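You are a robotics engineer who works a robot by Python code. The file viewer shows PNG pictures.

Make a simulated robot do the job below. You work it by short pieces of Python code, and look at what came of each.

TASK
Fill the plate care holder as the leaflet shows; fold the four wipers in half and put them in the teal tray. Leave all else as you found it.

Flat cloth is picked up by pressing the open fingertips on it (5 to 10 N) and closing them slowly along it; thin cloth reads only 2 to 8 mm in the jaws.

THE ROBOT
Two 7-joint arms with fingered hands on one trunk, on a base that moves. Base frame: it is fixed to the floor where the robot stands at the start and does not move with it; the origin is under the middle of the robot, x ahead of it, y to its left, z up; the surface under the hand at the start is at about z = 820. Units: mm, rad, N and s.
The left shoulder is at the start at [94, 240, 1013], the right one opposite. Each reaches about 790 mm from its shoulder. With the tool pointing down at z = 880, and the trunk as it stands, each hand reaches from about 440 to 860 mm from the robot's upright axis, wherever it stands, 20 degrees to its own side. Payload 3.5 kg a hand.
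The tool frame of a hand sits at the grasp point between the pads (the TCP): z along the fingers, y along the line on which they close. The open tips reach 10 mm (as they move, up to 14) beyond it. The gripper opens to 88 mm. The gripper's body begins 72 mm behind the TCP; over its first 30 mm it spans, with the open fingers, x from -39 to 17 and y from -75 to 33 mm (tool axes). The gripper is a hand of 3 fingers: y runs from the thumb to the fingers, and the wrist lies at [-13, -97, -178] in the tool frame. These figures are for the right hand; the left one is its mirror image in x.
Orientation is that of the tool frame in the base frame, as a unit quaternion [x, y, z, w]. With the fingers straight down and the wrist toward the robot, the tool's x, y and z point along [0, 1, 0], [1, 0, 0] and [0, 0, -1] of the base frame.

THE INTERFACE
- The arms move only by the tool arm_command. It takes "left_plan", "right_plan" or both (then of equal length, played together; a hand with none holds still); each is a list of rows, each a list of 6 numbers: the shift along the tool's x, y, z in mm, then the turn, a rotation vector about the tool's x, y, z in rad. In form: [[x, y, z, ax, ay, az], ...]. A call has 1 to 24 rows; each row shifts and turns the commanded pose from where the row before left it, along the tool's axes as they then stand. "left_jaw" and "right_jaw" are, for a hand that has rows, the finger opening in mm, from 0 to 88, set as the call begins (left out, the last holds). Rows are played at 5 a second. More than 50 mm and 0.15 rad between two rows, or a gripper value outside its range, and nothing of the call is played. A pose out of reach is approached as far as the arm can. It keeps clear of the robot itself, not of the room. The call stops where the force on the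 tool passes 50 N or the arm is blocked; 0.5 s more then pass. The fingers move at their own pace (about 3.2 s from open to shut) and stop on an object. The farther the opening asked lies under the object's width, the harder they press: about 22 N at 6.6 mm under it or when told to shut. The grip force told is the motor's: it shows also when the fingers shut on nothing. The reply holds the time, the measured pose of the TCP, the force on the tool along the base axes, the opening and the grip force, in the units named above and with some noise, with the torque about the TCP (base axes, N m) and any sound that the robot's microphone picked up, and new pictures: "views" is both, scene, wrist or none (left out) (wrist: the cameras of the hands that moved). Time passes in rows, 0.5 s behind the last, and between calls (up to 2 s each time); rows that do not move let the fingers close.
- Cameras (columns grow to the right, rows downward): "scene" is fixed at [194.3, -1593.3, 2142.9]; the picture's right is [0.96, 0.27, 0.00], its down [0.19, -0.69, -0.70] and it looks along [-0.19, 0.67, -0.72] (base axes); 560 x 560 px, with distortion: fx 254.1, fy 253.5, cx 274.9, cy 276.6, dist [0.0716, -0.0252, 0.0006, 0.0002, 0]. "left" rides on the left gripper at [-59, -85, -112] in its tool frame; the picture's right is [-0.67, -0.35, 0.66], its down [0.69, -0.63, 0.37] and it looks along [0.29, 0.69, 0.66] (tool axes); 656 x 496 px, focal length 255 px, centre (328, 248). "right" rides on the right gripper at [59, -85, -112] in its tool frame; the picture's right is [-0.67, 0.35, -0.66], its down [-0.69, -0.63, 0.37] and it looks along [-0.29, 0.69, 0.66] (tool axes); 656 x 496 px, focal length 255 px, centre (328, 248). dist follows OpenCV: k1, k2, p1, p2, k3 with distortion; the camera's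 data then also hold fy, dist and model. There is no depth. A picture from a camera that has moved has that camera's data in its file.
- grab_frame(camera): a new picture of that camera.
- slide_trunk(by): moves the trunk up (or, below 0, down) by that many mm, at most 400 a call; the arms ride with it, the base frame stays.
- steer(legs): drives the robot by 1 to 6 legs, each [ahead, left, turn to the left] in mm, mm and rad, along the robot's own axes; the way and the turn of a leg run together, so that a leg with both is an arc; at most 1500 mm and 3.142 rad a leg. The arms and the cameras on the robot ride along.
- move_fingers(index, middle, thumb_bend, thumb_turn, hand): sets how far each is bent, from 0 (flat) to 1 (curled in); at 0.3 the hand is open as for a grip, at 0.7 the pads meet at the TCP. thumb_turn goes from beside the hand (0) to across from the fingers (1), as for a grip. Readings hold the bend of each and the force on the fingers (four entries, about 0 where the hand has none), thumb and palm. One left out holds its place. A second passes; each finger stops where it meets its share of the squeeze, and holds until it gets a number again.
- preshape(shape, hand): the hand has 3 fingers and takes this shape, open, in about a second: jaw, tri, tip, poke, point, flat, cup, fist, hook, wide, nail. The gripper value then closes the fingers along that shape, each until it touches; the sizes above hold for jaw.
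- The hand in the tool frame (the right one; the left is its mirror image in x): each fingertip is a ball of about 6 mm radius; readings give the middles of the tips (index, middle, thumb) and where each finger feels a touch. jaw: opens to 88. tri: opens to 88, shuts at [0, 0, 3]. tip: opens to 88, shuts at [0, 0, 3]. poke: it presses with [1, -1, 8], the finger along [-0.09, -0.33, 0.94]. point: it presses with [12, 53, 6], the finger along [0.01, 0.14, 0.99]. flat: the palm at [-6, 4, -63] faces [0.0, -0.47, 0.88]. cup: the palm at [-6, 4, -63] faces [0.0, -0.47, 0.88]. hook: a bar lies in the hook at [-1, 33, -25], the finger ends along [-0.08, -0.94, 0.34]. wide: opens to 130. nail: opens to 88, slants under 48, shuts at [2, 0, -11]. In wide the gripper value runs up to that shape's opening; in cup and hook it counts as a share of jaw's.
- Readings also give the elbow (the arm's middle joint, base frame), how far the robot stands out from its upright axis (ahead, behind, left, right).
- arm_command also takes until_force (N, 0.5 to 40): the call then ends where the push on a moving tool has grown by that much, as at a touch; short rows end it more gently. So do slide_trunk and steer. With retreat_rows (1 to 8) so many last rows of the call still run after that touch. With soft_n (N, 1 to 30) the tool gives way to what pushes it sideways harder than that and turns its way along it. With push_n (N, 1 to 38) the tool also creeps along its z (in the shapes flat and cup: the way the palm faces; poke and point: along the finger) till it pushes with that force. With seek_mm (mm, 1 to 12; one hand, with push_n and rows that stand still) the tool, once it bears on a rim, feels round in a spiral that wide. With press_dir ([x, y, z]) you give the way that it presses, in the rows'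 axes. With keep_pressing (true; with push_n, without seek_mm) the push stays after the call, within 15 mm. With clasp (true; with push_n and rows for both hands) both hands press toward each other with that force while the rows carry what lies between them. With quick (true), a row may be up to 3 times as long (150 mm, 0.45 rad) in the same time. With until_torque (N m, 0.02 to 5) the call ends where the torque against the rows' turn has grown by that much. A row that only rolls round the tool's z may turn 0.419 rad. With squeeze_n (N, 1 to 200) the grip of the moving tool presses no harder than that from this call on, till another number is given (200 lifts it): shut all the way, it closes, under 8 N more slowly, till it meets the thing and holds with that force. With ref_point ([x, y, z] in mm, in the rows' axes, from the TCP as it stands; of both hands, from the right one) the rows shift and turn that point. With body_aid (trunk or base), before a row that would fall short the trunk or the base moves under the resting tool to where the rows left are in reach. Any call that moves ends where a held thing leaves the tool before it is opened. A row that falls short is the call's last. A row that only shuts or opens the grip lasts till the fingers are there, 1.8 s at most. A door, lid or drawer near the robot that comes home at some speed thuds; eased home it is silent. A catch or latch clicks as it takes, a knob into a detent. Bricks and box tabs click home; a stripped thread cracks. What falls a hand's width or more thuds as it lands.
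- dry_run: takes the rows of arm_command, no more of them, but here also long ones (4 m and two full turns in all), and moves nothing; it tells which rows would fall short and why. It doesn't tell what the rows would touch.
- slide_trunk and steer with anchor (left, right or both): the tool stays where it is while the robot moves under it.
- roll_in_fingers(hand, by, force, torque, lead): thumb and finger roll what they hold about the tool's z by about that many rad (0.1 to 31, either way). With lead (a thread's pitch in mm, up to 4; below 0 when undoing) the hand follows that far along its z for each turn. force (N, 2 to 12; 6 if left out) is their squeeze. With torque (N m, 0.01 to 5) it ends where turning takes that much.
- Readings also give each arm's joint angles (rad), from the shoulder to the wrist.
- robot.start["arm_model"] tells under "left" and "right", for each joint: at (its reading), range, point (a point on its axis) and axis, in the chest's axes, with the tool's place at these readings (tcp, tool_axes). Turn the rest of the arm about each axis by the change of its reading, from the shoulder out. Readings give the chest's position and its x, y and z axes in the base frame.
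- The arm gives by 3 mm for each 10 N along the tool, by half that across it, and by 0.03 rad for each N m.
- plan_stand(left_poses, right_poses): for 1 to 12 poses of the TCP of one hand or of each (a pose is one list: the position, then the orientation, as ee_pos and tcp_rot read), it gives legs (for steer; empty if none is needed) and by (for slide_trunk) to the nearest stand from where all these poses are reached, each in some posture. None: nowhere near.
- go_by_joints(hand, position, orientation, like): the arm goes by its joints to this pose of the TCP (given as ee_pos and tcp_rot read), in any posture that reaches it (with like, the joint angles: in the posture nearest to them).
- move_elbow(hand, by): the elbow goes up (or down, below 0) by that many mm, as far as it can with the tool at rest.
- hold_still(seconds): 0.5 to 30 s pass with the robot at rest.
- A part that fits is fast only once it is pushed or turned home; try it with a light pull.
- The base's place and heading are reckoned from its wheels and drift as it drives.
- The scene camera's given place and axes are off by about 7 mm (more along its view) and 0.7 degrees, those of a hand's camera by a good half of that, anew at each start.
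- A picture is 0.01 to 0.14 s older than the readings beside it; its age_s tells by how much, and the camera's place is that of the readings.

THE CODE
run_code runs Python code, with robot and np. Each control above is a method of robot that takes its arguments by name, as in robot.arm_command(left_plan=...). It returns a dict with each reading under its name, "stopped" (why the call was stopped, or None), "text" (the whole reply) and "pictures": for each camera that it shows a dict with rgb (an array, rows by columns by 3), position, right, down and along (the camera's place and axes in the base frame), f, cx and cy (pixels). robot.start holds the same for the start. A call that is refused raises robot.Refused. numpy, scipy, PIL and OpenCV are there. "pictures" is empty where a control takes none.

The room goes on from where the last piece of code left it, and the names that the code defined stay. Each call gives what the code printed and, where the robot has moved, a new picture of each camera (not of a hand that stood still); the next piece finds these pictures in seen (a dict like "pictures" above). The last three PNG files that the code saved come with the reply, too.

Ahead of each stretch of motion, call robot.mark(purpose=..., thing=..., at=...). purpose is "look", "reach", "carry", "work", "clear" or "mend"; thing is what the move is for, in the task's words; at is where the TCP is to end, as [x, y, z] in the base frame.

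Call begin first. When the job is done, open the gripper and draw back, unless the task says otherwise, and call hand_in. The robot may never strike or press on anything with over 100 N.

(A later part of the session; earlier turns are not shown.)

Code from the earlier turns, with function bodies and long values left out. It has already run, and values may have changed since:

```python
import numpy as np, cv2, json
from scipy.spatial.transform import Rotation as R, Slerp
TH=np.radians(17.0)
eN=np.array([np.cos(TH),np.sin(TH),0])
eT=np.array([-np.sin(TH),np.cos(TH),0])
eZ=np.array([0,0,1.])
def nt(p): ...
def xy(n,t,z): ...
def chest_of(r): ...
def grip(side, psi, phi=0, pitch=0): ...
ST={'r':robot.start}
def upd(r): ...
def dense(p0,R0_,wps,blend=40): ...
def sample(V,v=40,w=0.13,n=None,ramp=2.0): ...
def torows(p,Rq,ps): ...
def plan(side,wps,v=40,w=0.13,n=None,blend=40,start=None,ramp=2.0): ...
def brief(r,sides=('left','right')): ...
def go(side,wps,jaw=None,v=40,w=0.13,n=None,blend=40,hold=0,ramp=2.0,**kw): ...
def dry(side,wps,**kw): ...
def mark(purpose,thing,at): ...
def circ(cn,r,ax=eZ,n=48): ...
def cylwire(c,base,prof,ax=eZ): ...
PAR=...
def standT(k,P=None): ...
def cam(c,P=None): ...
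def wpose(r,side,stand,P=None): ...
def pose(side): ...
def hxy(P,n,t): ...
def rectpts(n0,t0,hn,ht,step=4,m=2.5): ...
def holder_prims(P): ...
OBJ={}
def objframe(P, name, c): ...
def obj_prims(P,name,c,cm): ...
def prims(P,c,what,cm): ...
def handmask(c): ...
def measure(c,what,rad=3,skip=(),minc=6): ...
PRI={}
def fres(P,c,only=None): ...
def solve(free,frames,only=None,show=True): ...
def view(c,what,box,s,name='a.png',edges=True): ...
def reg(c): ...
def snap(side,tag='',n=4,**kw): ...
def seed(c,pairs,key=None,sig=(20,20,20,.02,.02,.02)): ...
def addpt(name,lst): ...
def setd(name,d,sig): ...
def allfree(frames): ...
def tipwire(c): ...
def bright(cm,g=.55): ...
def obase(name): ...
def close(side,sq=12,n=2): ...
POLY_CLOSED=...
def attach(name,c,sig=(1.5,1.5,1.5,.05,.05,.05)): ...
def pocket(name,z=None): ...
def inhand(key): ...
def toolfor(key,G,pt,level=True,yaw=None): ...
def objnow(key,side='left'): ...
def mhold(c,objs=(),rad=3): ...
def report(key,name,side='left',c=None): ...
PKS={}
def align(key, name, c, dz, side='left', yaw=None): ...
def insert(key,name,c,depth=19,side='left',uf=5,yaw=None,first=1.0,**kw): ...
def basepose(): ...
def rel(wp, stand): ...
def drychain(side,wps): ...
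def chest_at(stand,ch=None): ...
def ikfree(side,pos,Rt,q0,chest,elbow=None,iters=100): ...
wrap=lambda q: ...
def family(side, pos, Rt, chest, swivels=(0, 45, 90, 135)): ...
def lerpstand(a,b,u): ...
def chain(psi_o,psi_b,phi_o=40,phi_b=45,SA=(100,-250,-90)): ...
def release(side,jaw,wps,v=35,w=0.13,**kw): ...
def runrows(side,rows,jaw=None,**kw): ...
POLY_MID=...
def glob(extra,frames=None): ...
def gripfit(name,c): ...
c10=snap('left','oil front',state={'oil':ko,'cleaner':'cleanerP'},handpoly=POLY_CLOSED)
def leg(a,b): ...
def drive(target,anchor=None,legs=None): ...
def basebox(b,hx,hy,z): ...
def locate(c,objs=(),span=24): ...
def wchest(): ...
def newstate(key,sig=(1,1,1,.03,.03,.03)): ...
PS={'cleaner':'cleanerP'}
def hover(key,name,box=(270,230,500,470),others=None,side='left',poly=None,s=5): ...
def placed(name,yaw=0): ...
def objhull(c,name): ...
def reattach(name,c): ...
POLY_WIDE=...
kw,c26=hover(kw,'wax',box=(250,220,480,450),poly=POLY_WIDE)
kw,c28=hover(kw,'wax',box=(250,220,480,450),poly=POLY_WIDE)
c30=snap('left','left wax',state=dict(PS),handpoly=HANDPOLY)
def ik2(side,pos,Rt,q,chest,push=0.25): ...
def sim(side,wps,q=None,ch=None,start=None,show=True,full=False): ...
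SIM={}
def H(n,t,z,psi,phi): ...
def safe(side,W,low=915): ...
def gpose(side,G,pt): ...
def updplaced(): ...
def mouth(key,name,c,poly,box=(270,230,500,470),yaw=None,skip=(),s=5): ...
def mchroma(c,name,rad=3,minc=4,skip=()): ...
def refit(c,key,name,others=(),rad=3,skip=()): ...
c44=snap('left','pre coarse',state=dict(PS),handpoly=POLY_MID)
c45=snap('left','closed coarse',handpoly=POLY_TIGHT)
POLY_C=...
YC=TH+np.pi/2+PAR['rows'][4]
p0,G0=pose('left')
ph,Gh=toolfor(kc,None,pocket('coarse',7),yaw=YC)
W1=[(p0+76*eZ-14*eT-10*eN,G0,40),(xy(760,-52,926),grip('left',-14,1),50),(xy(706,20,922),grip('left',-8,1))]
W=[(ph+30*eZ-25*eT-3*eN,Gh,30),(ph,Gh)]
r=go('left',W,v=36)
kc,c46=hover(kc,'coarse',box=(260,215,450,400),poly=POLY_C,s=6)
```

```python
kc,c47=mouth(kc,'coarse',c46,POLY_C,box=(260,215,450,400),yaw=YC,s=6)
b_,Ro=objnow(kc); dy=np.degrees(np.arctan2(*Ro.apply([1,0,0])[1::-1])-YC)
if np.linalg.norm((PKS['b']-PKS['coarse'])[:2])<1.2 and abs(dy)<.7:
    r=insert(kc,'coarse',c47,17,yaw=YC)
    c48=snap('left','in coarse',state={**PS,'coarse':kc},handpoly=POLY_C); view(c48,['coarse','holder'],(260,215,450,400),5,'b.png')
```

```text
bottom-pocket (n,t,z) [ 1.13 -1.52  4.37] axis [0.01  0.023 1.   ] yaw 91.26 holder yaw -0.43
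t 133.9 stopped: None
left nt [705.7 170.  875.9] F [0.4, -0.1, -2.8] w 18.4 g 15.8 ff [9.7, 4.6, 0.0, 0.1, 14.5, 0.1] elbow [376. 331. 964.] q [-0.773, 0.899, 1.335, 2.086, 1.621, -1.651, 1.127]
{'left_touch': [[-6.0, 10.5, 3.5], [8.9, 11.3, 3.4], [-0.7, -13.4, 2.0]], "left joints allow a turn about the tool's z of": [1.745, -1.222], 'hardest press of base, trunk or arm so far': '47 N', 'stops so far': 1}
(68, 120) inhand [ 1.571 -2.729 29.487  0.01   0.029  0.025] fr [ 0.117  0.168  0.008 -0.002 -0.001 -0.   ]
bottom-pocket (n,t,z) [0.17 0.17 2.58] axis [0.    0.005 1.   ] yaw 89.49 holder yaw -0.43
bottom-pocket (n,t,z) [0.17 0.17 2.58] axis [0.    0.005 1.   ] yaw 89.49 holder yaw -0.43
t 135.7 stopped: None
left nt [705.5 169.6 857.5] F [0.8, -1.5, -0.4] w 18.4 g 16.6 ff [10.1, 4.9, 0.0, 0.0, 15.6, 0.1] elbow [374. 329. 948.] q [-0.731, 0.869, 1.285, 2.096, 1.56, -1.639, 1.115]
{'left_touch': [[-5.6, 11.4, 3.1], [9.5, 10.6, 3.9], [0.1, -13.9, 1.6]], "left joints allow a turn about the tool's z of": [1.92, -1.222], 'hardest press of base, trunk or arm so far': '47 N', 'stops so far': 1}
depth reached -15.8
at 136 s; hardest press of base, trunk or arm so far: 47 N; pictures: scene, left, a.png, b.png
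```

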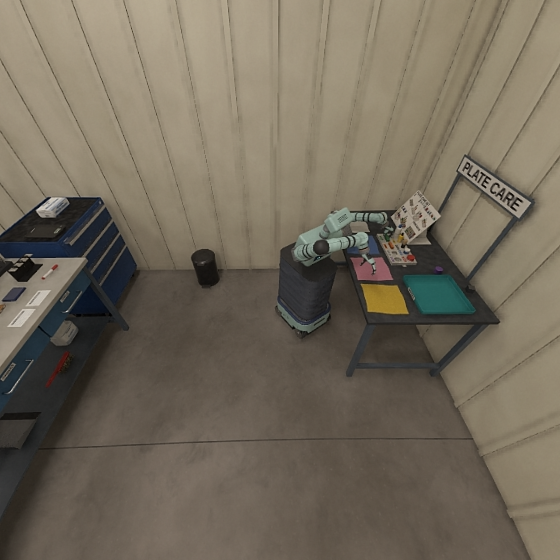

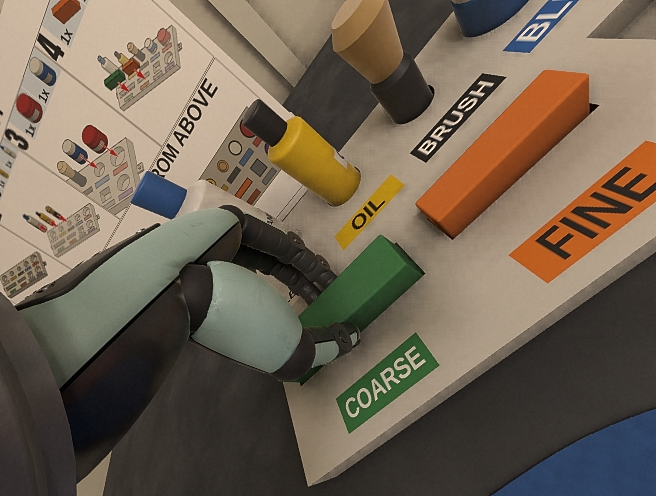

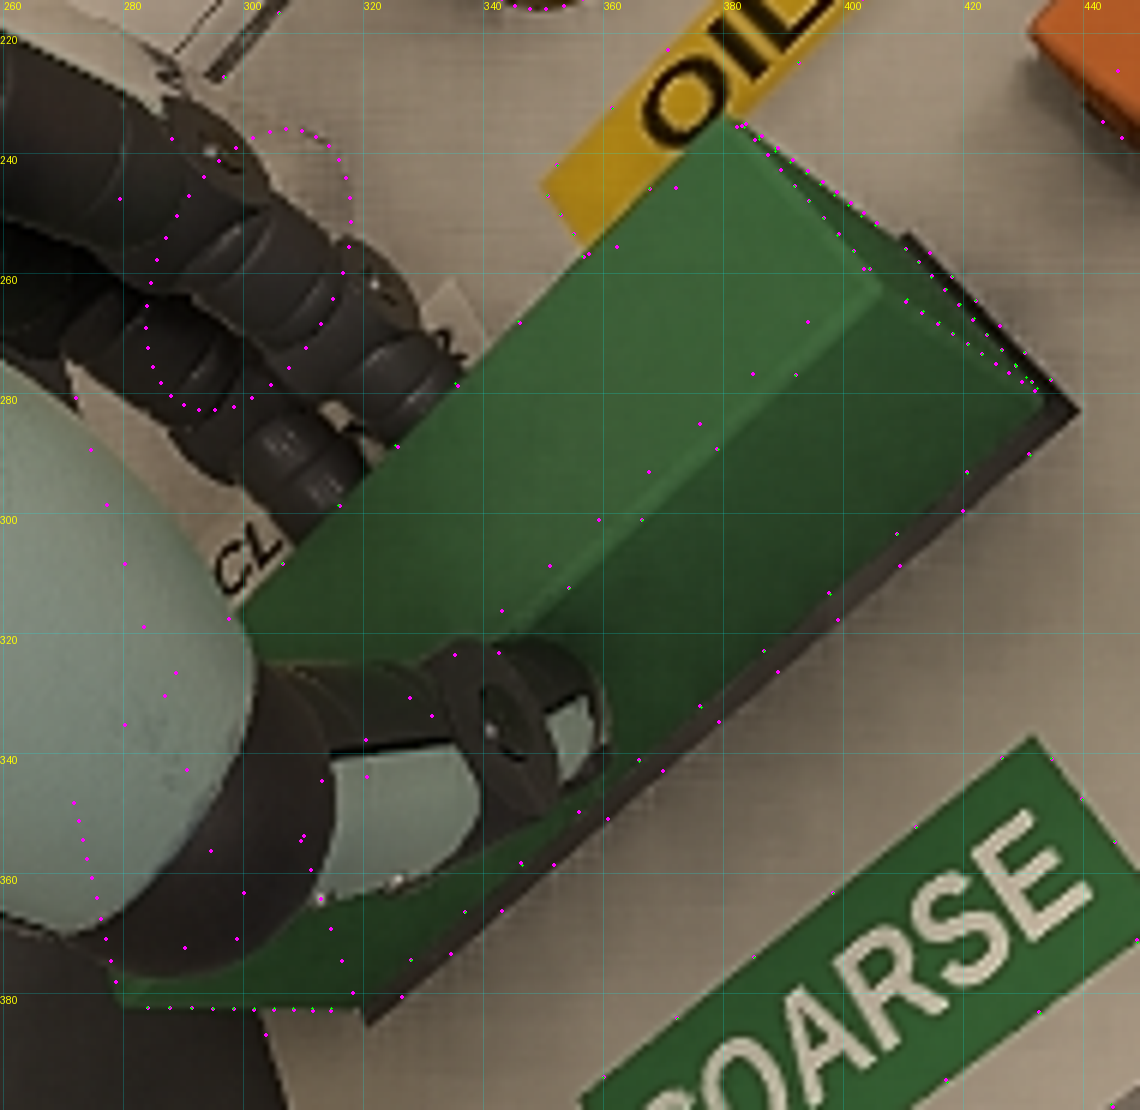

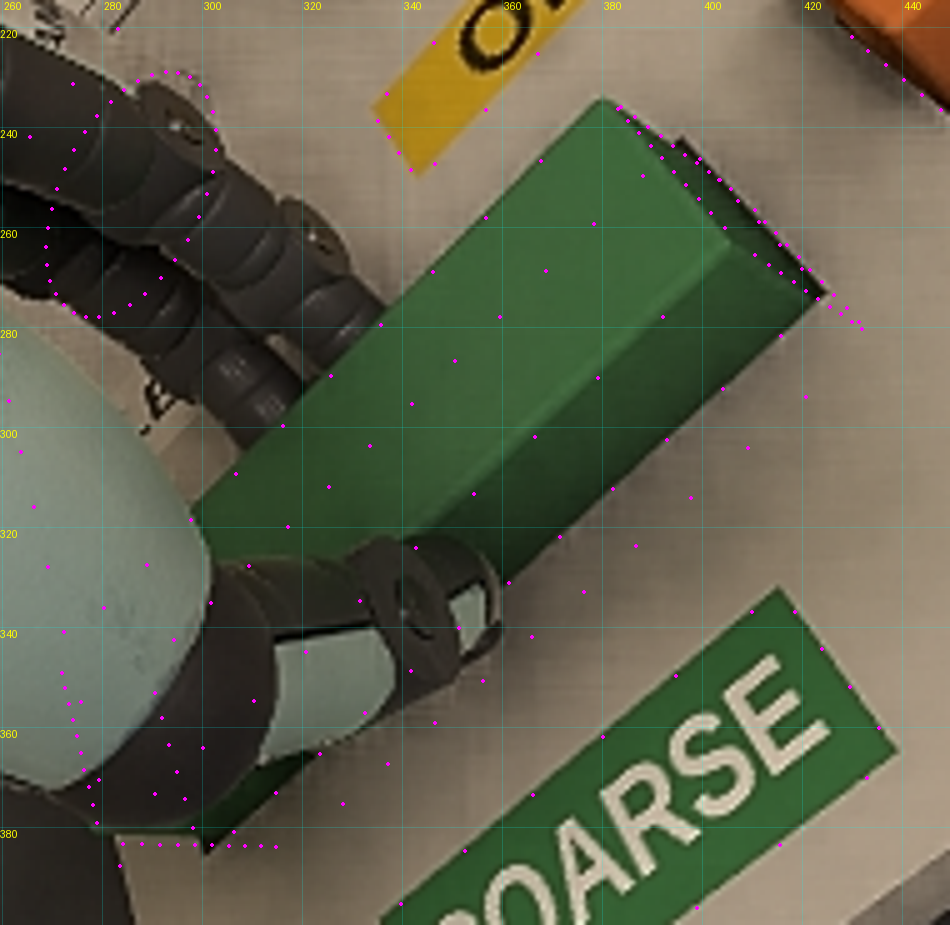

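```python
placed('coarse',np.pi/2)
p0,G0=pose('left'); pr=p0+55*eZ
Gu=grip('left',20,30); pu=gpose('left',Gu,obase('puck')+25*eZ); zu=Gu.apply(eZ)
W=[(xy(712,-60,935),grip('left',8,15),90),(pu-75*zu,Gu)]
W2=[(pu,Gu),(pu+65*eZ-10*eN,Gu),(xy(730,-125,905),grip('left',5,30)),(xy(708,-107,858),grip('left',5,30))]
sim('left',[(pr,G0)]+W+W2); drychain('left',[(pr,G0)]+W+W2)
```

```text
sim [711. 164. 913.] err 0.0 q [-0.83  0.96  1.45  2.07  1.73 -1.72  1.17] elbow [391. 330. 987.] lowest 959
sim [712. -60. 935.] err 0.0 q [-0.83  1.5   1.34  2.15  1.7  -1.7   2.08] elbow [ 511.  250. 1061.] lowest 993
sim [ 939. -197.  917.] err 0.1 q [-1.02  2.33  0.91  0.91  1.89 -0.81  1.75] elbow [ 580.   29. 1108.] lowest 1065
sim [ 951. -232.  852.] err 44.8 q [-1.13  2.55  0.68  0.64  2.29 -0.6   1.56] elbow [ 577.  -27. 1084.] lowest 1084
sim [ 941. -232.  917.] err 0.0 q [-0.98  2.53  0.63  0.74  2.24 -0.73  1.61] elbow [ 572.  -23. 1110.] lowest 1084
sim [ 730. -125.  905.] err 0.0 q [-0.25  1.39  0.81  2.13  1.45 -1.54  2.08] elbow [534. 228. 979.] lowest 979
sim [ 708. -107.  858.] err 0.0 q [-0.31  1.25  0.75  2.24  1.3  -1.5   2.07] elbow [509. 248. 945.] lowest 945
every row is in reach
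left fingertips at the last pose, as now bent (base frame): [[719.0, 108.0, 857.0], [715.0, 121.0, 848.0], [689.0, 102.0, 854.0]]
at 136 s; hardest press of base, trunk or arm so far: 47 N; pictures: scene
```

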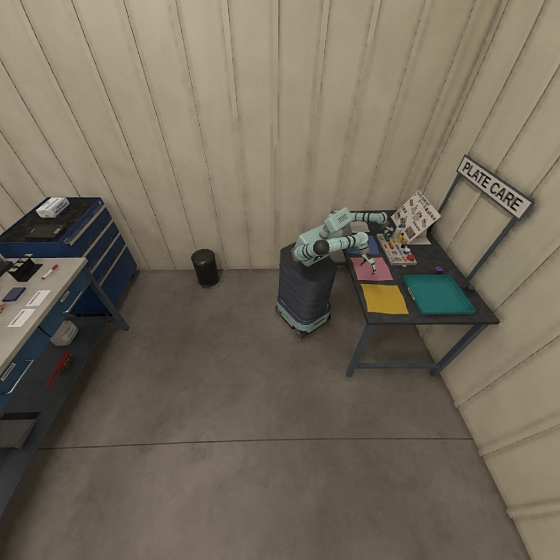

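```python
for psi,phi in((20,30),(12,38),(5,40),(15,42),(0,35)):
    Gu=grip('left',psi,phi); pu=gpose('left',Gu,obase('puck')+25.5*eZ); zu=Gu.apply(eZ)
    W=[(xy(712,-60,935),grip('left',psi/2,phi/2),90),(pu-75*zu,Gu)]
    W2=[(pu,Gu),(pu+65*eZ-10*eN,Gu),(xy(730,-125,905),grip('left',0,phi)),(xy(708,-107,858),grip('left',0,phi))]
    q1=sim('left',[(pr,G0)]+W+W2[:1],show=False); e1=SIM['err']; sim('left',[(pr,G0)]+W+W2,show=False)
    print(psi,phi,'grasp q',q1.round(2),round(e1,1),'end',SIM['q'].round(2),'low',round(SIM['low']),round(SIM['err'],1))
```

```text
20 30 grasp q [-1.13  2.55  0.68  0.64  2.29 -0.6   1.56] 44.3 end [-0.33  1.23  0.78  2.22  1.34 -1.41  1.92] low 944 44.3
12 38 grasp q [-1.13  2.5   0.66  0.74  2.55 -0.34  1.15] 41.5 end [ 0.36  2.51 -0.93  2.26  2.5   0.44  0.58] low 959 41.5
5 40 grasp q [-1.13  2.45  0.81  0.71  2.84 -0.36  0.68] 91.2 end [ 0.36  2.5  -0.95  2.26  2.41  0.47  0.66] low 959 91.2
15 42 grasp q [-1.13  2.47  0.67  0.82  2.25 -0.25  1.45] 31.3 end [ 1.31  2.35 -1.59  2.28  0.38 -0.38  2.79] low 959 31.3
0 35 grasp q [-1.13  2.47  0.89  0.61  2.84 -0.51  0.6 ] 118.0 end [ 1.11  2.35 -1.37  2.28  0.67 -0.45  2.58] low 959 118.0
at 136 s; hardest press of base, trunk or arm so far: 47 N; pictures: none, as the robot has not moved
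```

```python
SB2=(55,-112,-65)
pr=p0+88*eZ-14*eN
b=basepose(); Rz=R.from_euler('z',SB2[2]-b[2],degrees=True)
q1=sim('left',[(pr,G0)]); st=(Rz.apply(pr-xy(b[0],b[1],0))+xy(SB2[0],SB2[1],0),Rz*G0); print(nt(st[0]))
Gu=grip('left',5,14); pu=gpose('left',Gu,obase('puck')+25*eZ); zu=Gu.apply(eZ)
sim('left',[(pu-70*zu,Gu),(pu,Gu),(pu+65*eZ-10*eN,Gu),(xy(730,-125,905),grip('left',10,14)),(xy(708,-107,858),grip('left',10,14))],q=q1,ch=chest_at(SB2),start=st)
mark('clear','coarse stone',pr)
r=release('left',44,[(p0+40*eZ,G0),(pr,G0)],v=30)
mark('reach','puck',pu)
r=drive(SB2)
c49=snap('left','stand B2',state=dict(PS),handpoly=POLY_MID)
locate(c49,list(PS),span=9)
view(c49,['holder','puck'],(200,50,656,496),2,'a.png')
```

```text
sim [697. 164. 946.] err 0.0 q [-0.9   0.97  1.57  2.09  1.84 -1.79  1.21] elbow [ 387.  333. 1006.] lowest 961
[725.543 -37.321 945.652]
sim [ 950. -216.  920.] err 0.0 q [-0.53  1.9   0.59  0.99  1.94 -1.05  1.19] elbow [ 597.  -28. 1097.] lowest 1004
sim [ 952. -233.  853.] err 0.1 q [-0.81  2.07  0.4   0.98  2.19 -0.66  1.1 ] elbow [ 599.  -69. 1108.] lowest 1100
sim [ 942. -233.  918.] err 0.0 q [-0.45  1.91  0.51  1.05  1.9  -1.05  1.26] elbow [ 597.  -31. 1099.] lowest 1099
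sim [ 730. -125.  905.] err 0.0 q [-0.74  1.08  1.31  2.21  1.63 -1.82  1.93] elbow [491. 150. 987.] lowest 987
sim [ 708. -107.  858.] err 0.0 q [-0.71  0.92  1.19  2.31  1.49 -1.76  1.88] elbow [457. 165. 952.] lowest 952
t 138.4 stopped: None
left nt [692.  169.6 944. ] F [0.1, -0.2, -0.9] w 43.4 g 0.0 ff [0.0, 0.1, 0.0, 0.1, 0.0, 0.1] elbow [383. 334. 992.] q [-0.841, 0.963, 1.566, 2.079, 1.848, -1.841, 1.21]
{"left joints allow a turn about the tool's z of": [1.571, -1.047], 'hardest press of base, trunk or arm so far': '47 N', 'stops so far': 1}
legs [[ 83.15 -39.64  -0.17]]
t 140.1 stopped: None
left nt [721.2 -26.9 944.4] F [0.9, -1.2, -0.7] w 43.4 g 0.0 ff [0.0, 0.0, 0.0, 0.0, 0.0, 0.1] elbow [443. 183. 993.] q [-0.843, 0.962, 1.567, 2.079, 1.85, -1.841, 1.206]
right nt [ 284.9 -534.5 1030. ] F [-0.3, 0.8, -0.9] w 87.7 g 0.1 ff [0.0, 0.0, 0.0, 0.0, 0.1, 0.0] elbow [ -46. -528. 1246.] q [2.635, 0.794, -1.646, 1.859, -1.96, 1.613, -2.016]
{'hardest press of base, trunk or arm so far': '47 N', 'stops so far': 1}
base [  56.454 -106.644  -64.598] [550.0, 260.0, 690.0, 320.0] [125.7, -135.5, 1016.3] [-106.0, 348.0]
located 206 st4 [ 5.682 -5.166  0.343  0.    -0.    -0.009] fr [-0.058 -0.032 -0.057 -0.    -0.     0.   ] med px 0.09864067476284326 base [  56.103 -106.795  -64.635]
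at 140 s; hardest press of base, trunk or arm so far: 47 N; pictures: scene, right, left, a.png
```

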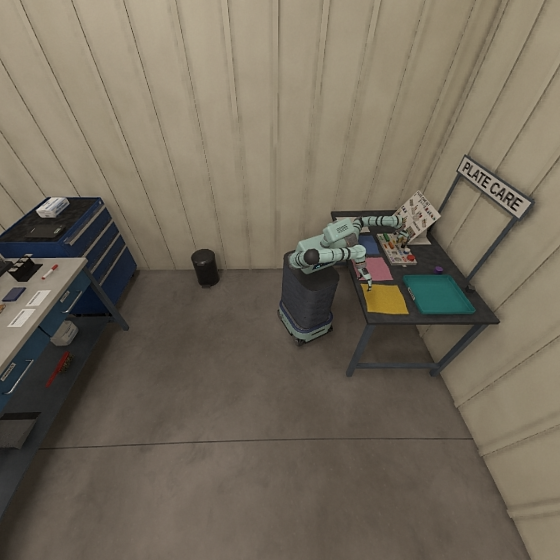

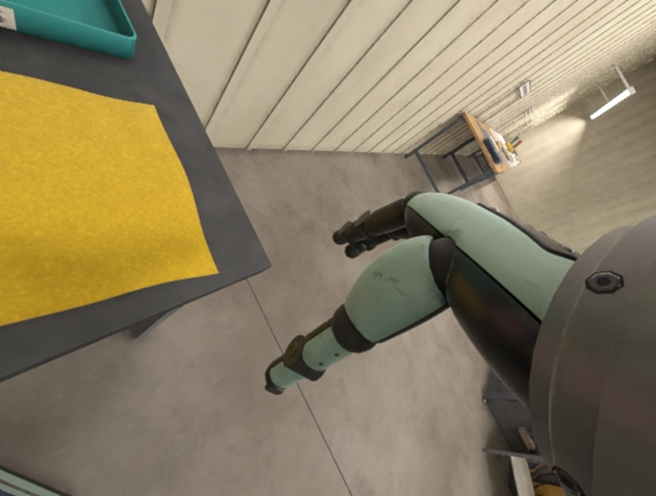

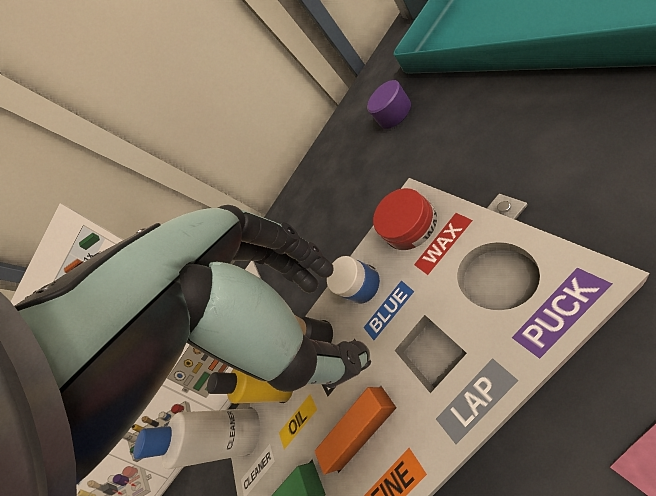

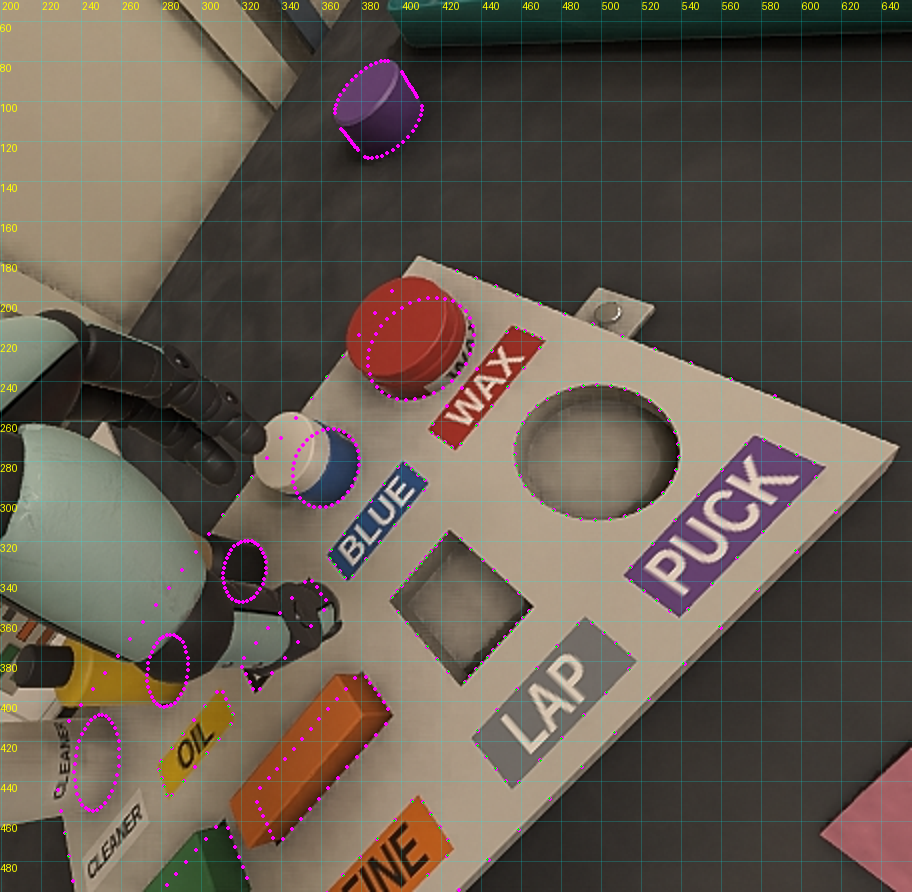

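```python
W=[(pu-70*zu,Gu)]
safe('left',W+[(pu,Gu)])
r=go('left',W,v=40,jaw=70)
c50=snap('left','pre puck',state=dict(PS),handpoly=POLY_WIDE)
OBJ['puck']=[('side',0,0.,3),('near',0,0.,0),('far',2,1,0)]
PAR['o_puck2']=PAR['o_puck'].copy(); c50['state']['puck']='puck2'
for it in range(2):
    print(measure(c50,['puck'],rad=4-2*it,minc=3)); measure(c49,['puck'],rad=2,minc=3); solve(['o_puck2','o_puck','d_puck'],[c50,c49,c30,c26,c28],only=['puck'],show=it==1)
view(c50,['puck'],(300,240,500,420),6,'a.png')
```

```text
elbow lowest 996 err 0.2 q [-0.86  2.11  0.44  0.93  2.25 -0.67  1.06] | every row is in reach
t 142.6 stopped: None
left nt [ 950.2 -209.   919.1] F [0.9, -0.7, -0.9] w 68.7 g 0.1 ff [0.0, 0.0, 0.1, 0.0, 0.0, 0.1] elbow [ 590.  -28. 1099.] q [-0.55, 1.941, 0.557, 0.939, 2.019, -1.014, 1.131]
{"left joints allow a turn about the tool's z of": [0.524, -0.698], 'hardest press of base, trunk or arm so far': '47 N', 'stops so far': 1}
55
55
o_puck2 [ 949.972 -233.41 ] +- [0.132 0.095]
o_puck [ 950.197 -233.023] +- [0.154 0.069]
d_puck [24.573 33.805 22.886 30.   ] +- [0.055 0.257 0.243 0.1  ]
px med [0.14, 0.12, 0.27, 0.09, 0.2]
at 143 s; hardest press of base, trunk or arm so far: 47 N; pictures: scene, left, a.png
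```

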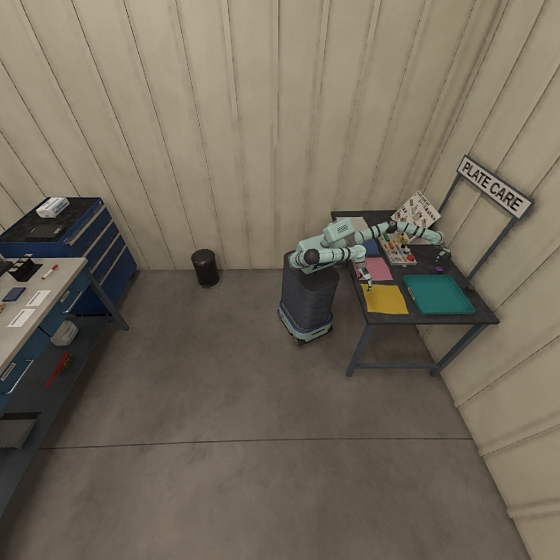

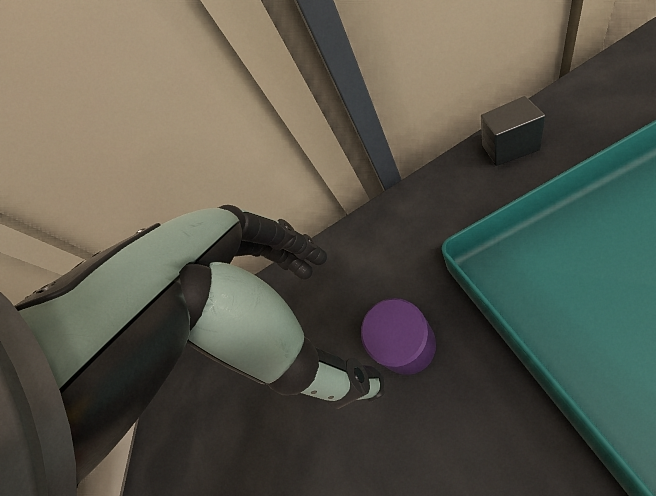

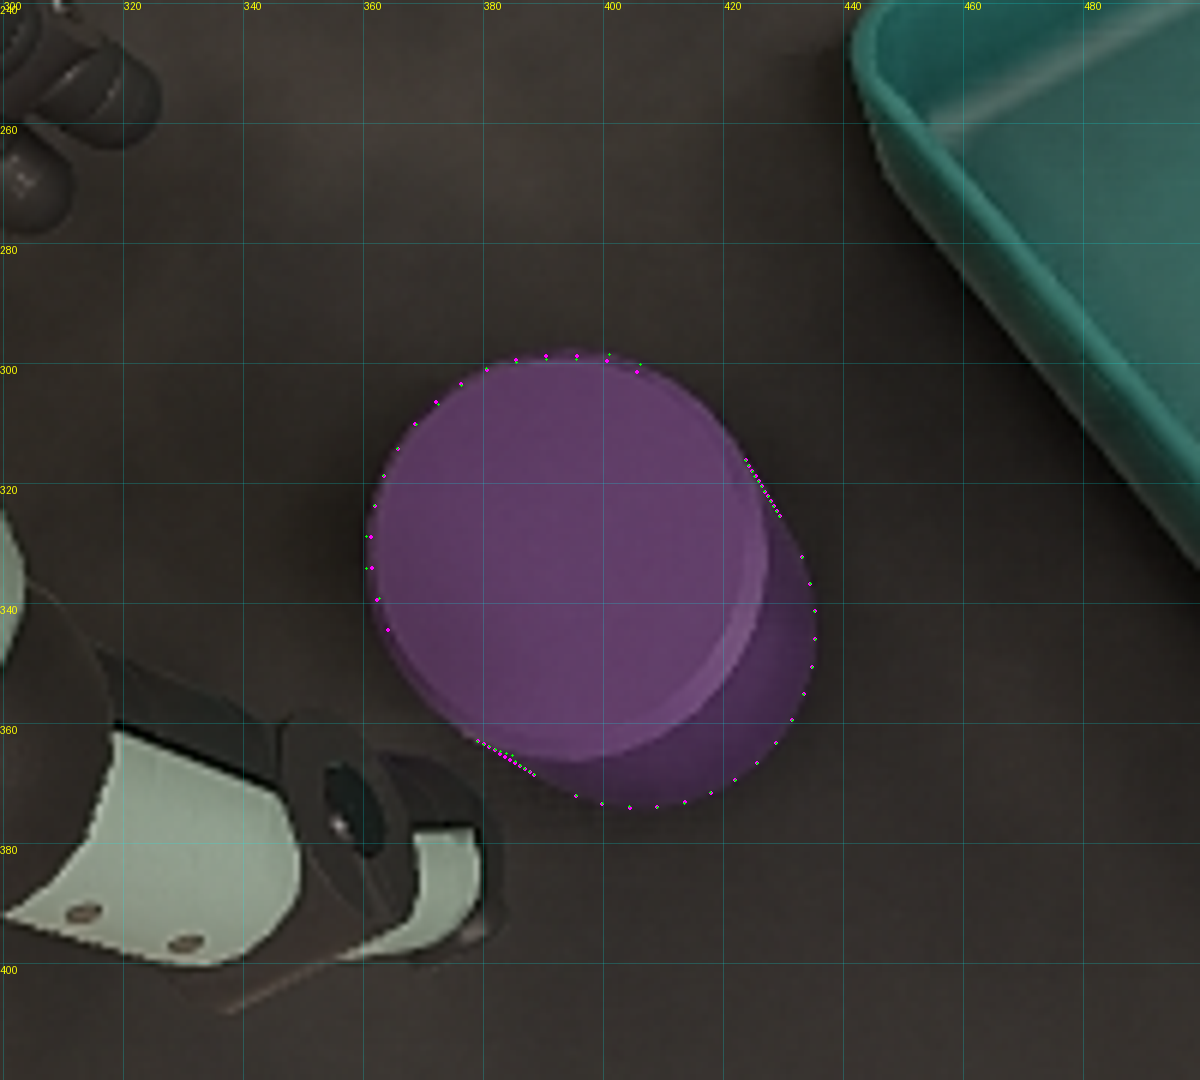

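```python
OBJ['puck']=[('side',0,0.,3),('near',0,0.,0),('far',2,1,0),('near',0,4,0)]; setd('puck',[24.57,33.8,22.9,30,32],[1,1,1,.1,2])
for c in(c50,c49,c30,c26,c28): measure(c,['puck'],rad=2,minc=3)
solve(['o_puck2','o_puck','d_puck'],[c50,c49,c30,c26,c28],only=['puck'])
PAR['o_puckS']=PAR['o_puck'].copy()
for c in(c49,c30,c26,c28): c['state']={**c['state'],'puck':'puckS'}
PAR['o_puck']=PAR['o_puck2'].copy()
pu=gpose('left',Gu,obase('puck')+24.5*eZ)
r=go('left',[(pu,Gu)],v=25,jaw=66)
r=close('left',16,3)
c51=snap('left','closed puck',handpoly=POLY_WIDE)
ku=gripfit('puck',c51)
view(c51,['puck'],(260,230,440,410),6,'a.png')
```

```text
o_puck2 [ 949.891 -233.425] +- [0.106 0.084]
o_puck [ 950.141 -233.011] +- [0.142 0.062]
d_puck [24.56  33.818 22.92  30.    32.062] +- [0.053 0.239 0.227 0.1   0.13 ]
px med [0.14, 0.08, 0.26, 0.09, 0.2]
t 144.6 stopped: None
left nt [ 947.9 -224.4  851.9] F [-0.4, -1.9, -1.6] w 65.5 g 0.1 ff [0.0, 0.0, 0.1, 0.0, 0.1, 0.0] elbow [ 592.  -58. 1103.] q [-0.798, 2.068, 0.417, 0.97, 2.185, -0.681, 1.091]
{"left joints allow a turn about the tool's z of": [0.175, -0.698], 'hardest press of base, trunk or arm so far': '47 N', 'stops so far': 1}
t 146.4 stopped: None
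left nt [ 948.  -224.5  851.8] F [0.0, -1.7, -1.5] w 40.6 g 15.9 ff [10.1, 5.6, 0.0, 0.0, 15.7, 0.0] elbow [ 592.  -58. 1103.] q [-0.798, 2.068, 0.417, 0.97, 2.187, -0.682, 1.089]
{'left_mean force': [-0.22, -1.65, -1.56], 'left_touch': [[-4.1, 25.0, 3.1], [8.2, 22.8, 3.0], [-0.3, -23.1, 1.8]], 'right_mean force': [-0.8, 0.34, -1.25], "left joints allow a turn about the tool's z of": [0.175, -0.698], 'hardest press of base, trunk or arm so far': '47 N', 'stops so far': 1}
[[-4.4, 27.8, 2.8], [10.3, 26.8, 3.1], [0.1, -27.7, 1.9]]
moved [-0.615  0.413]
at 146 s; hardest press of base, trunk or arm so far: 47 N; pictures: scene, left, a.png
```

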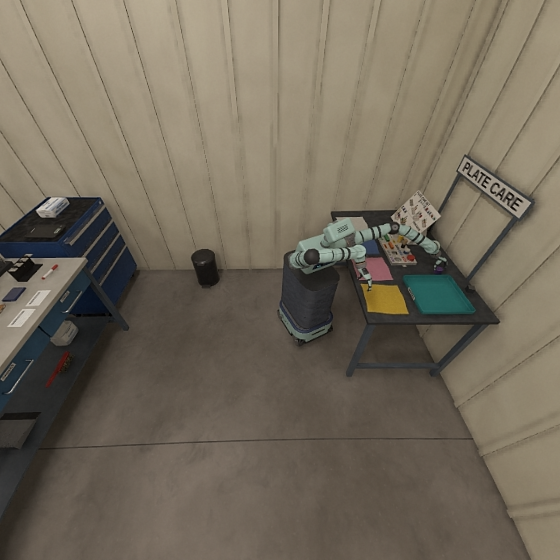

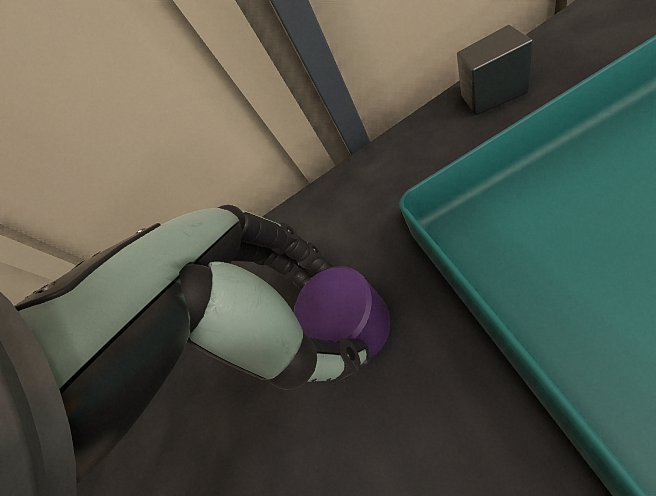

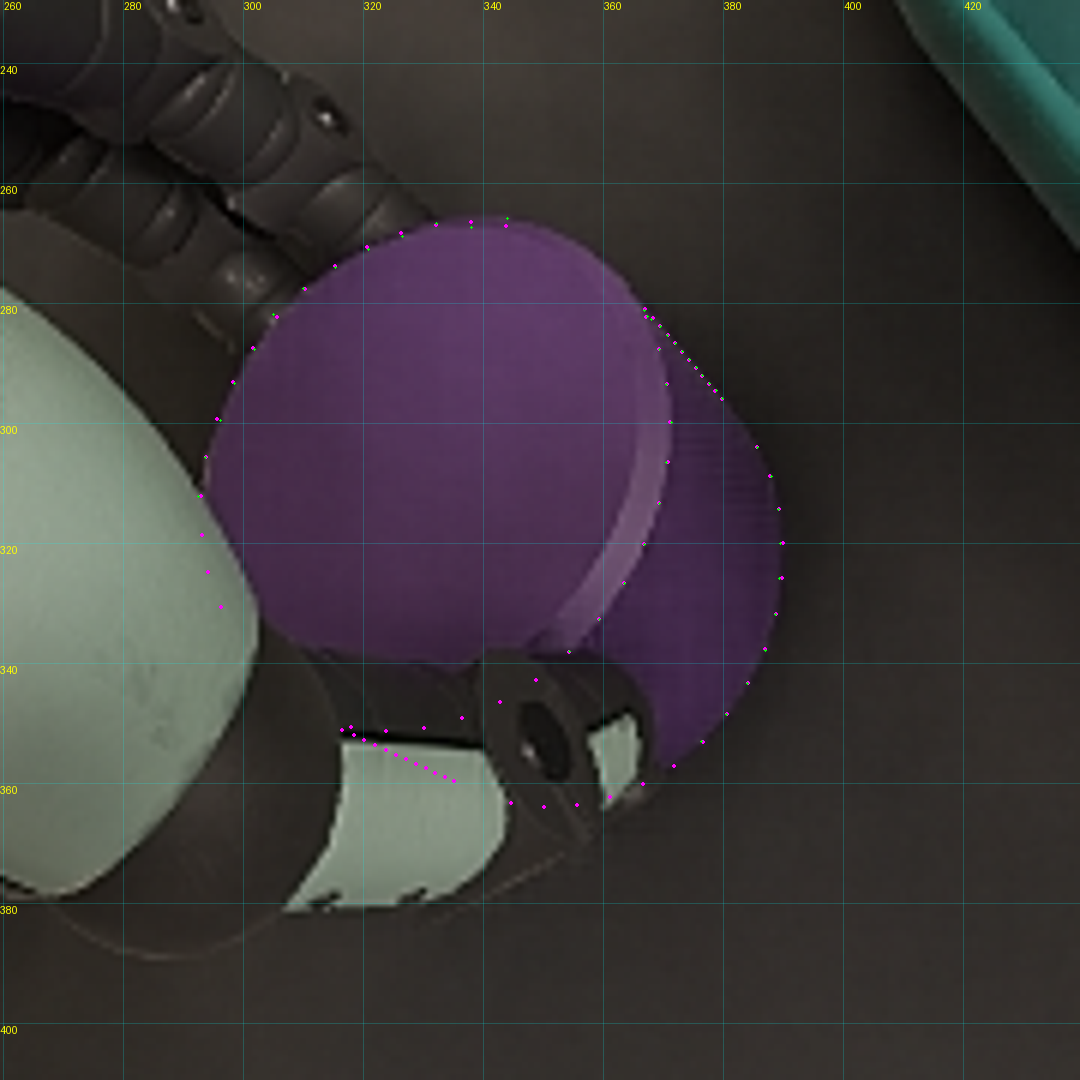

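```python
_mchroma=mchroma
def mchroma(c,name,rad=3,minc=4,skip=()):
    if OBJ[name]=='box': return _mchroma(c,name,rad,minc,skip)
    measure(c,[name],rad=rad,minc=3,skip=skip); keep={k:v for k,v in c['E'].items() if k.startswith(name) and not('side' in k or 'near0_0.0' in k)}
    n=_mchroma(c,name,rad,2,tuple(skip)+('far','near0_4')); c['E'].update(keep); return n+sum(len(v[0]) for v in keep.values())
c51['handpoly']=POLY_CLOSED
p0,G0=pose('left'); Gup=grip('left',8,14)
ph,Gh=toolfor(ku,Gup,pocket('puck',7))
W=[(p0+66*eZ-12*eN,G0,40),(ph+34*eZ+18*eN-14*eT,Gh,30),(ph,Gh)]
safe('left',W+[(ph-22*eZ,Gh)],low=912)
mark('carry','puck',ph-22*eZ)
r=go('left',W,v=36)
ku,c52=hover(ku,'puck',box=(260,230,440,410),poly=POLY_CLOSED,s=6)
```

```text
elbow lowest 936 err 0.2 q [-0.65  0.91  1.2   2.3   1.52 -1.79  1.83] | every row is in reach
t 150.0 stopped: None
left nt [ 704.3 -100.8  878.3] F [-0.1, -0.4, -1.2] w 40.0 g 15.6 ff [10.4, 5.5, 0.1, 0.1, 15.7, 0.0] elbow [453. 173. 961.] q [-0.731, 0.953, 1.276, 2.288, 1.578, -1.77, 1.84]
{'left_touch': [[-5.9, 23.7, 3.3], [7.8, 22.8, 4.0], [-0.1, -24.0, 1.6]], "left joints allow a turn about the tool's z of": [2.269, -0.873], 'hardest press of base, trunk or arm so far': '47 N', 'stops so far': 1}
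(43, 102) inhand [ 6.72  -0.619 28.059 -0.022 -0.002  0.   ] fr [-0.169  0.333  0.099 -0.    -0.    -0.   ]
bottom-pocket (n,t,z) [-0.01 -0.51  5.79] axis [-0.003  0.02   1.   ] yaw 3.07 holder yaw -0.43
at 150 s; hardest press of base, trunk or arm so far: 47 N; pictures: scene, left, a.png
```

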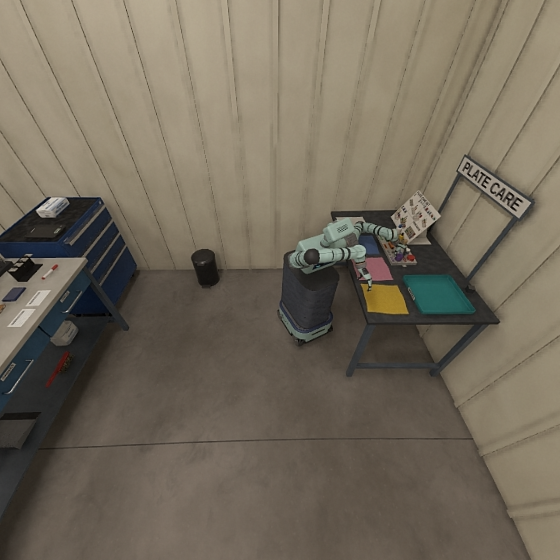

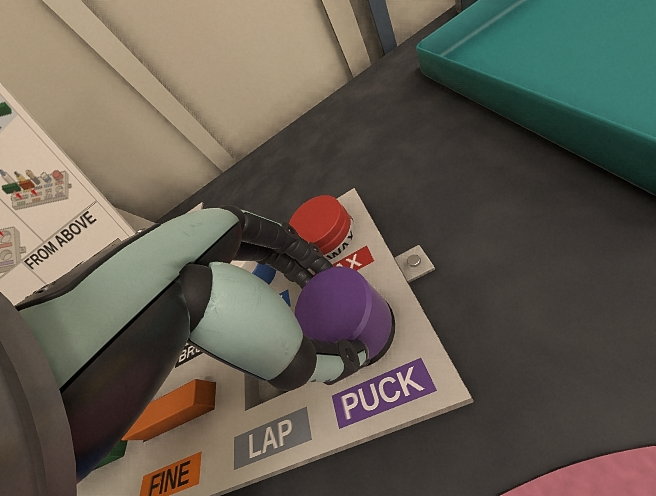

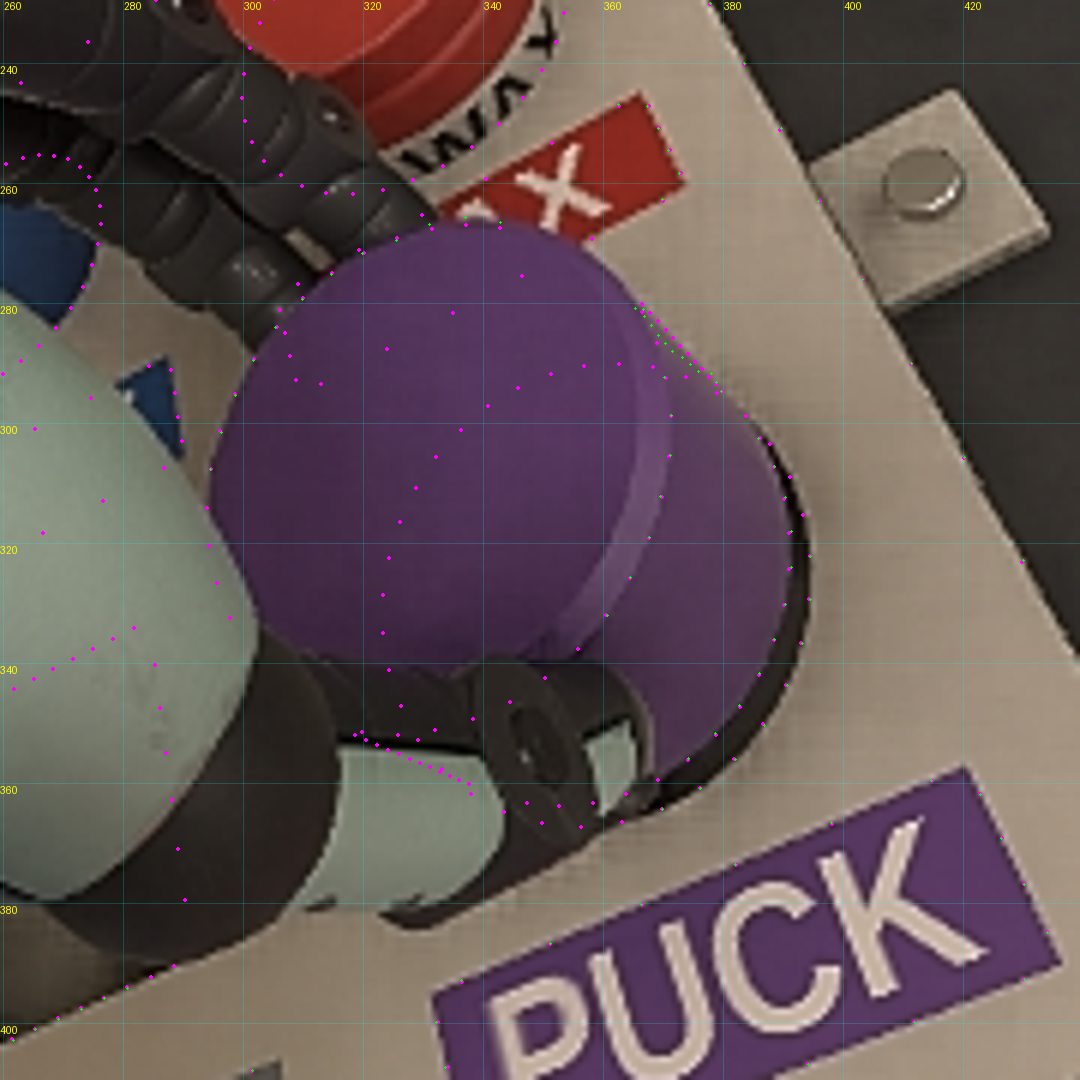

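```python
mark('carry','puck',pose('left')[0]-20*eZ)
ku,c53=mouth(ku,'puck',c52,POLY_CLOSED,box=(260,230,440,410),skip=('side',),s=6)
print(ST['r']['left_elbow'])
```

```text
bottom-pocket (n,t,z) [-0.01 -0.51  5.79] axis [-0.003  0.02   1.   ] yaw 3.07 holder yaw -0.43
t 151.0 stopped: None
left nt [ 704.2 -101.   875.6] F [0.4, -0.7, -1.1] w 40.0 g 16.3 ff [10.4, 5.6, 0.0, 0.0, 15.8, 0.1] elbow [455. 172. 963.] q [-0.737, 0.963, 1.264, 2.288, 1.569, -1.775, 1.848]
{'left_touch': [[-4.6, 23.0, 2.8], [8.6, 23.5, 4.3], [0.3, -23.3, 2.1]], "left joints allow a turn about the tool's z of": [2.269, -0.873], 'hardest press of base, trunk or arm so far': '47 N', 'stops so far': 1}
(32, 98) inhand [ 6.657 -0.531 28.106 -0.023 -0.002 -0.   ] fr [-0.225  0.285  0.308  0.    -0.     0.   ]
bottom-pocket (n,t,z) [-0.02 -0.26  3.06] axis [-0.001  0.004  1.   ] yaw 3.14 holder yaw -0.43
[385.0, 298.0, 963.0]
at 151 s; hardest press of base, trunk or arm so far: 47 N; pictures: scene, a.png
```

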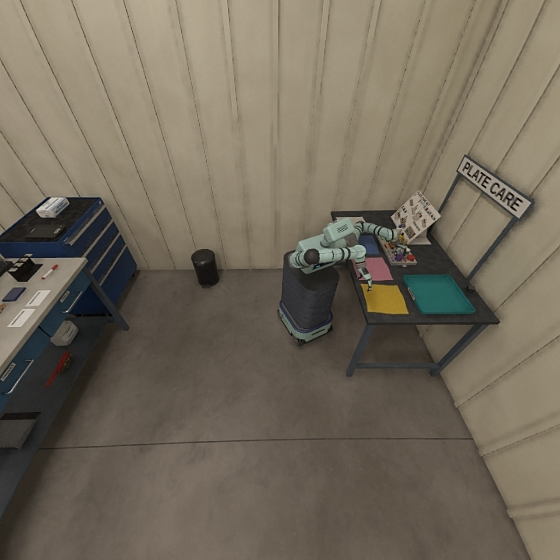

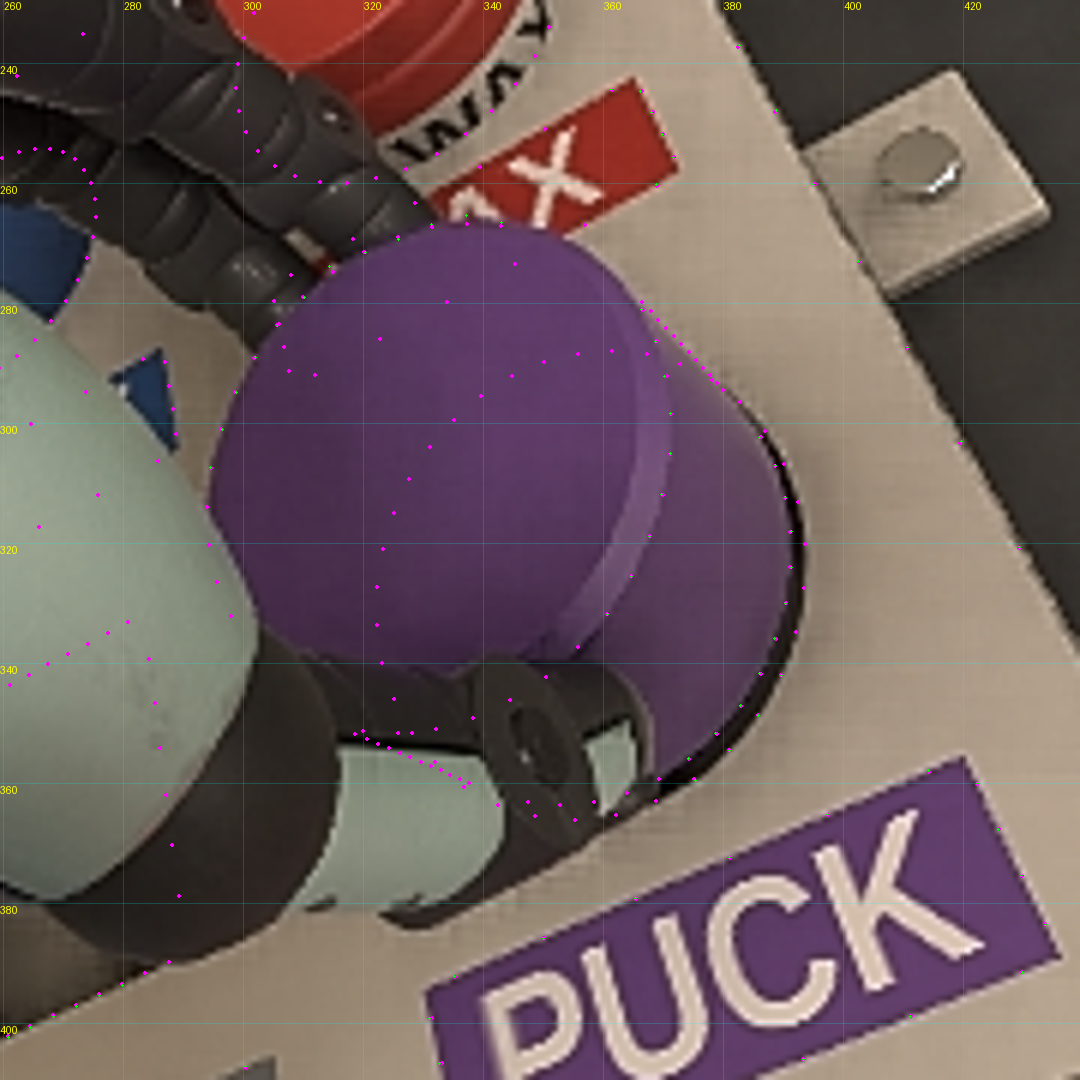

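```python
r=insert(ku,'puck',c53,17)
```

```text
bottom-pocket (n,t,z) [-0.02 -0.26  3.06] axis [-0.001  0.004  1.   ] yaw 3.14 holder yaw -0.43
t 153.4 stopped: stopped in row 7 (left hand): the force on the tool changed by as much as was asked; the commanded pose now lies on the row's line, as far along as the tool got
left nt [ 704.3 -100.7  858.1] F [0.0, 0.0, 1.5] w 39.8 g 15.9 ff [9.9, 6.3, 0.0, 0.0, 15.6, 0.0] elbow [453. 172. 955.] q [-0.717, 0.944, 1.199, 2.293, 1.503, -1.749, 1.838]
{'left_touch': [[-5.0, 25.5, 2.6], [7.6, 24.4, 3.7], [-0.5, -23.6, 1.9]], "left joints allow a turn about the tool's z of": [2.269, -0.873], 'hardest press of base, trunk or arm so far': '47 N', 'stops so far': 1, 'stopped in row 7 (left hand)': "the force on the tool changed by as much as was asked; the commanded pose now lies on the row's line, as far along as the tool got"}
depth reached -14.4
at 153 s; hardest press of base, trunk or arm so far: 47 N; pictures: scene, left
```

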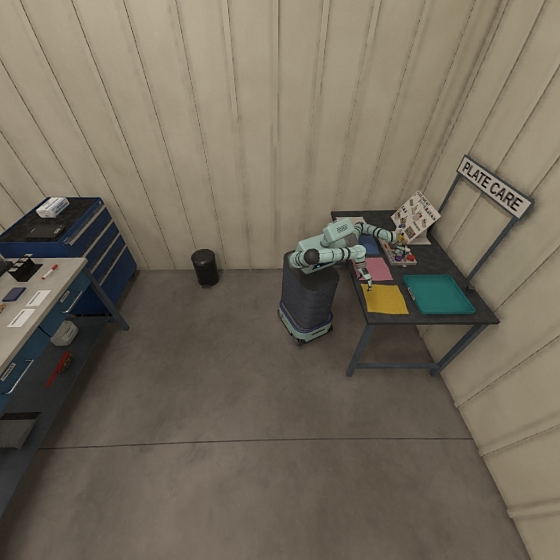

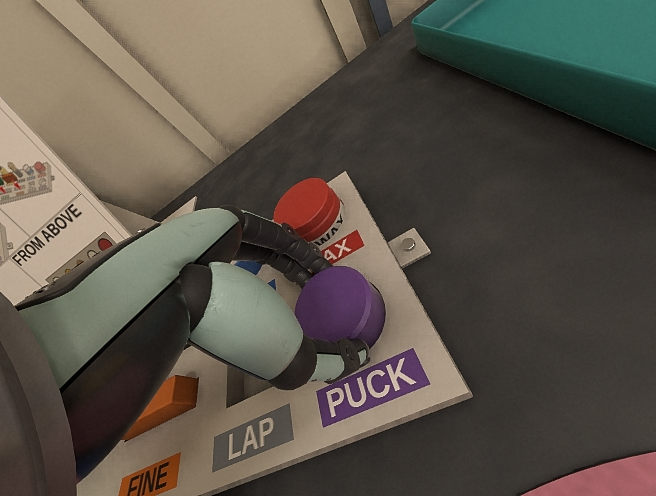

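```python
placed('puck')
p,G=pose('left'); print(nt(p), G.as_matrix().round(3))
print(PAR['o_lap'], basepose())
```

```text
[ 707.303 -106.899  858.421] [[-0.413  0.906  0.092]
 [ 0.886  0.423 -0.191]
 [-0.212  0.002 -0.977]]
[1068.962 -420.48    -0.322] [  56.163 -106.604  -64.635]
at 153 s; hardest press of base, trunk or arm so far: 47 N; pictures: none, as the robot has not moved
```

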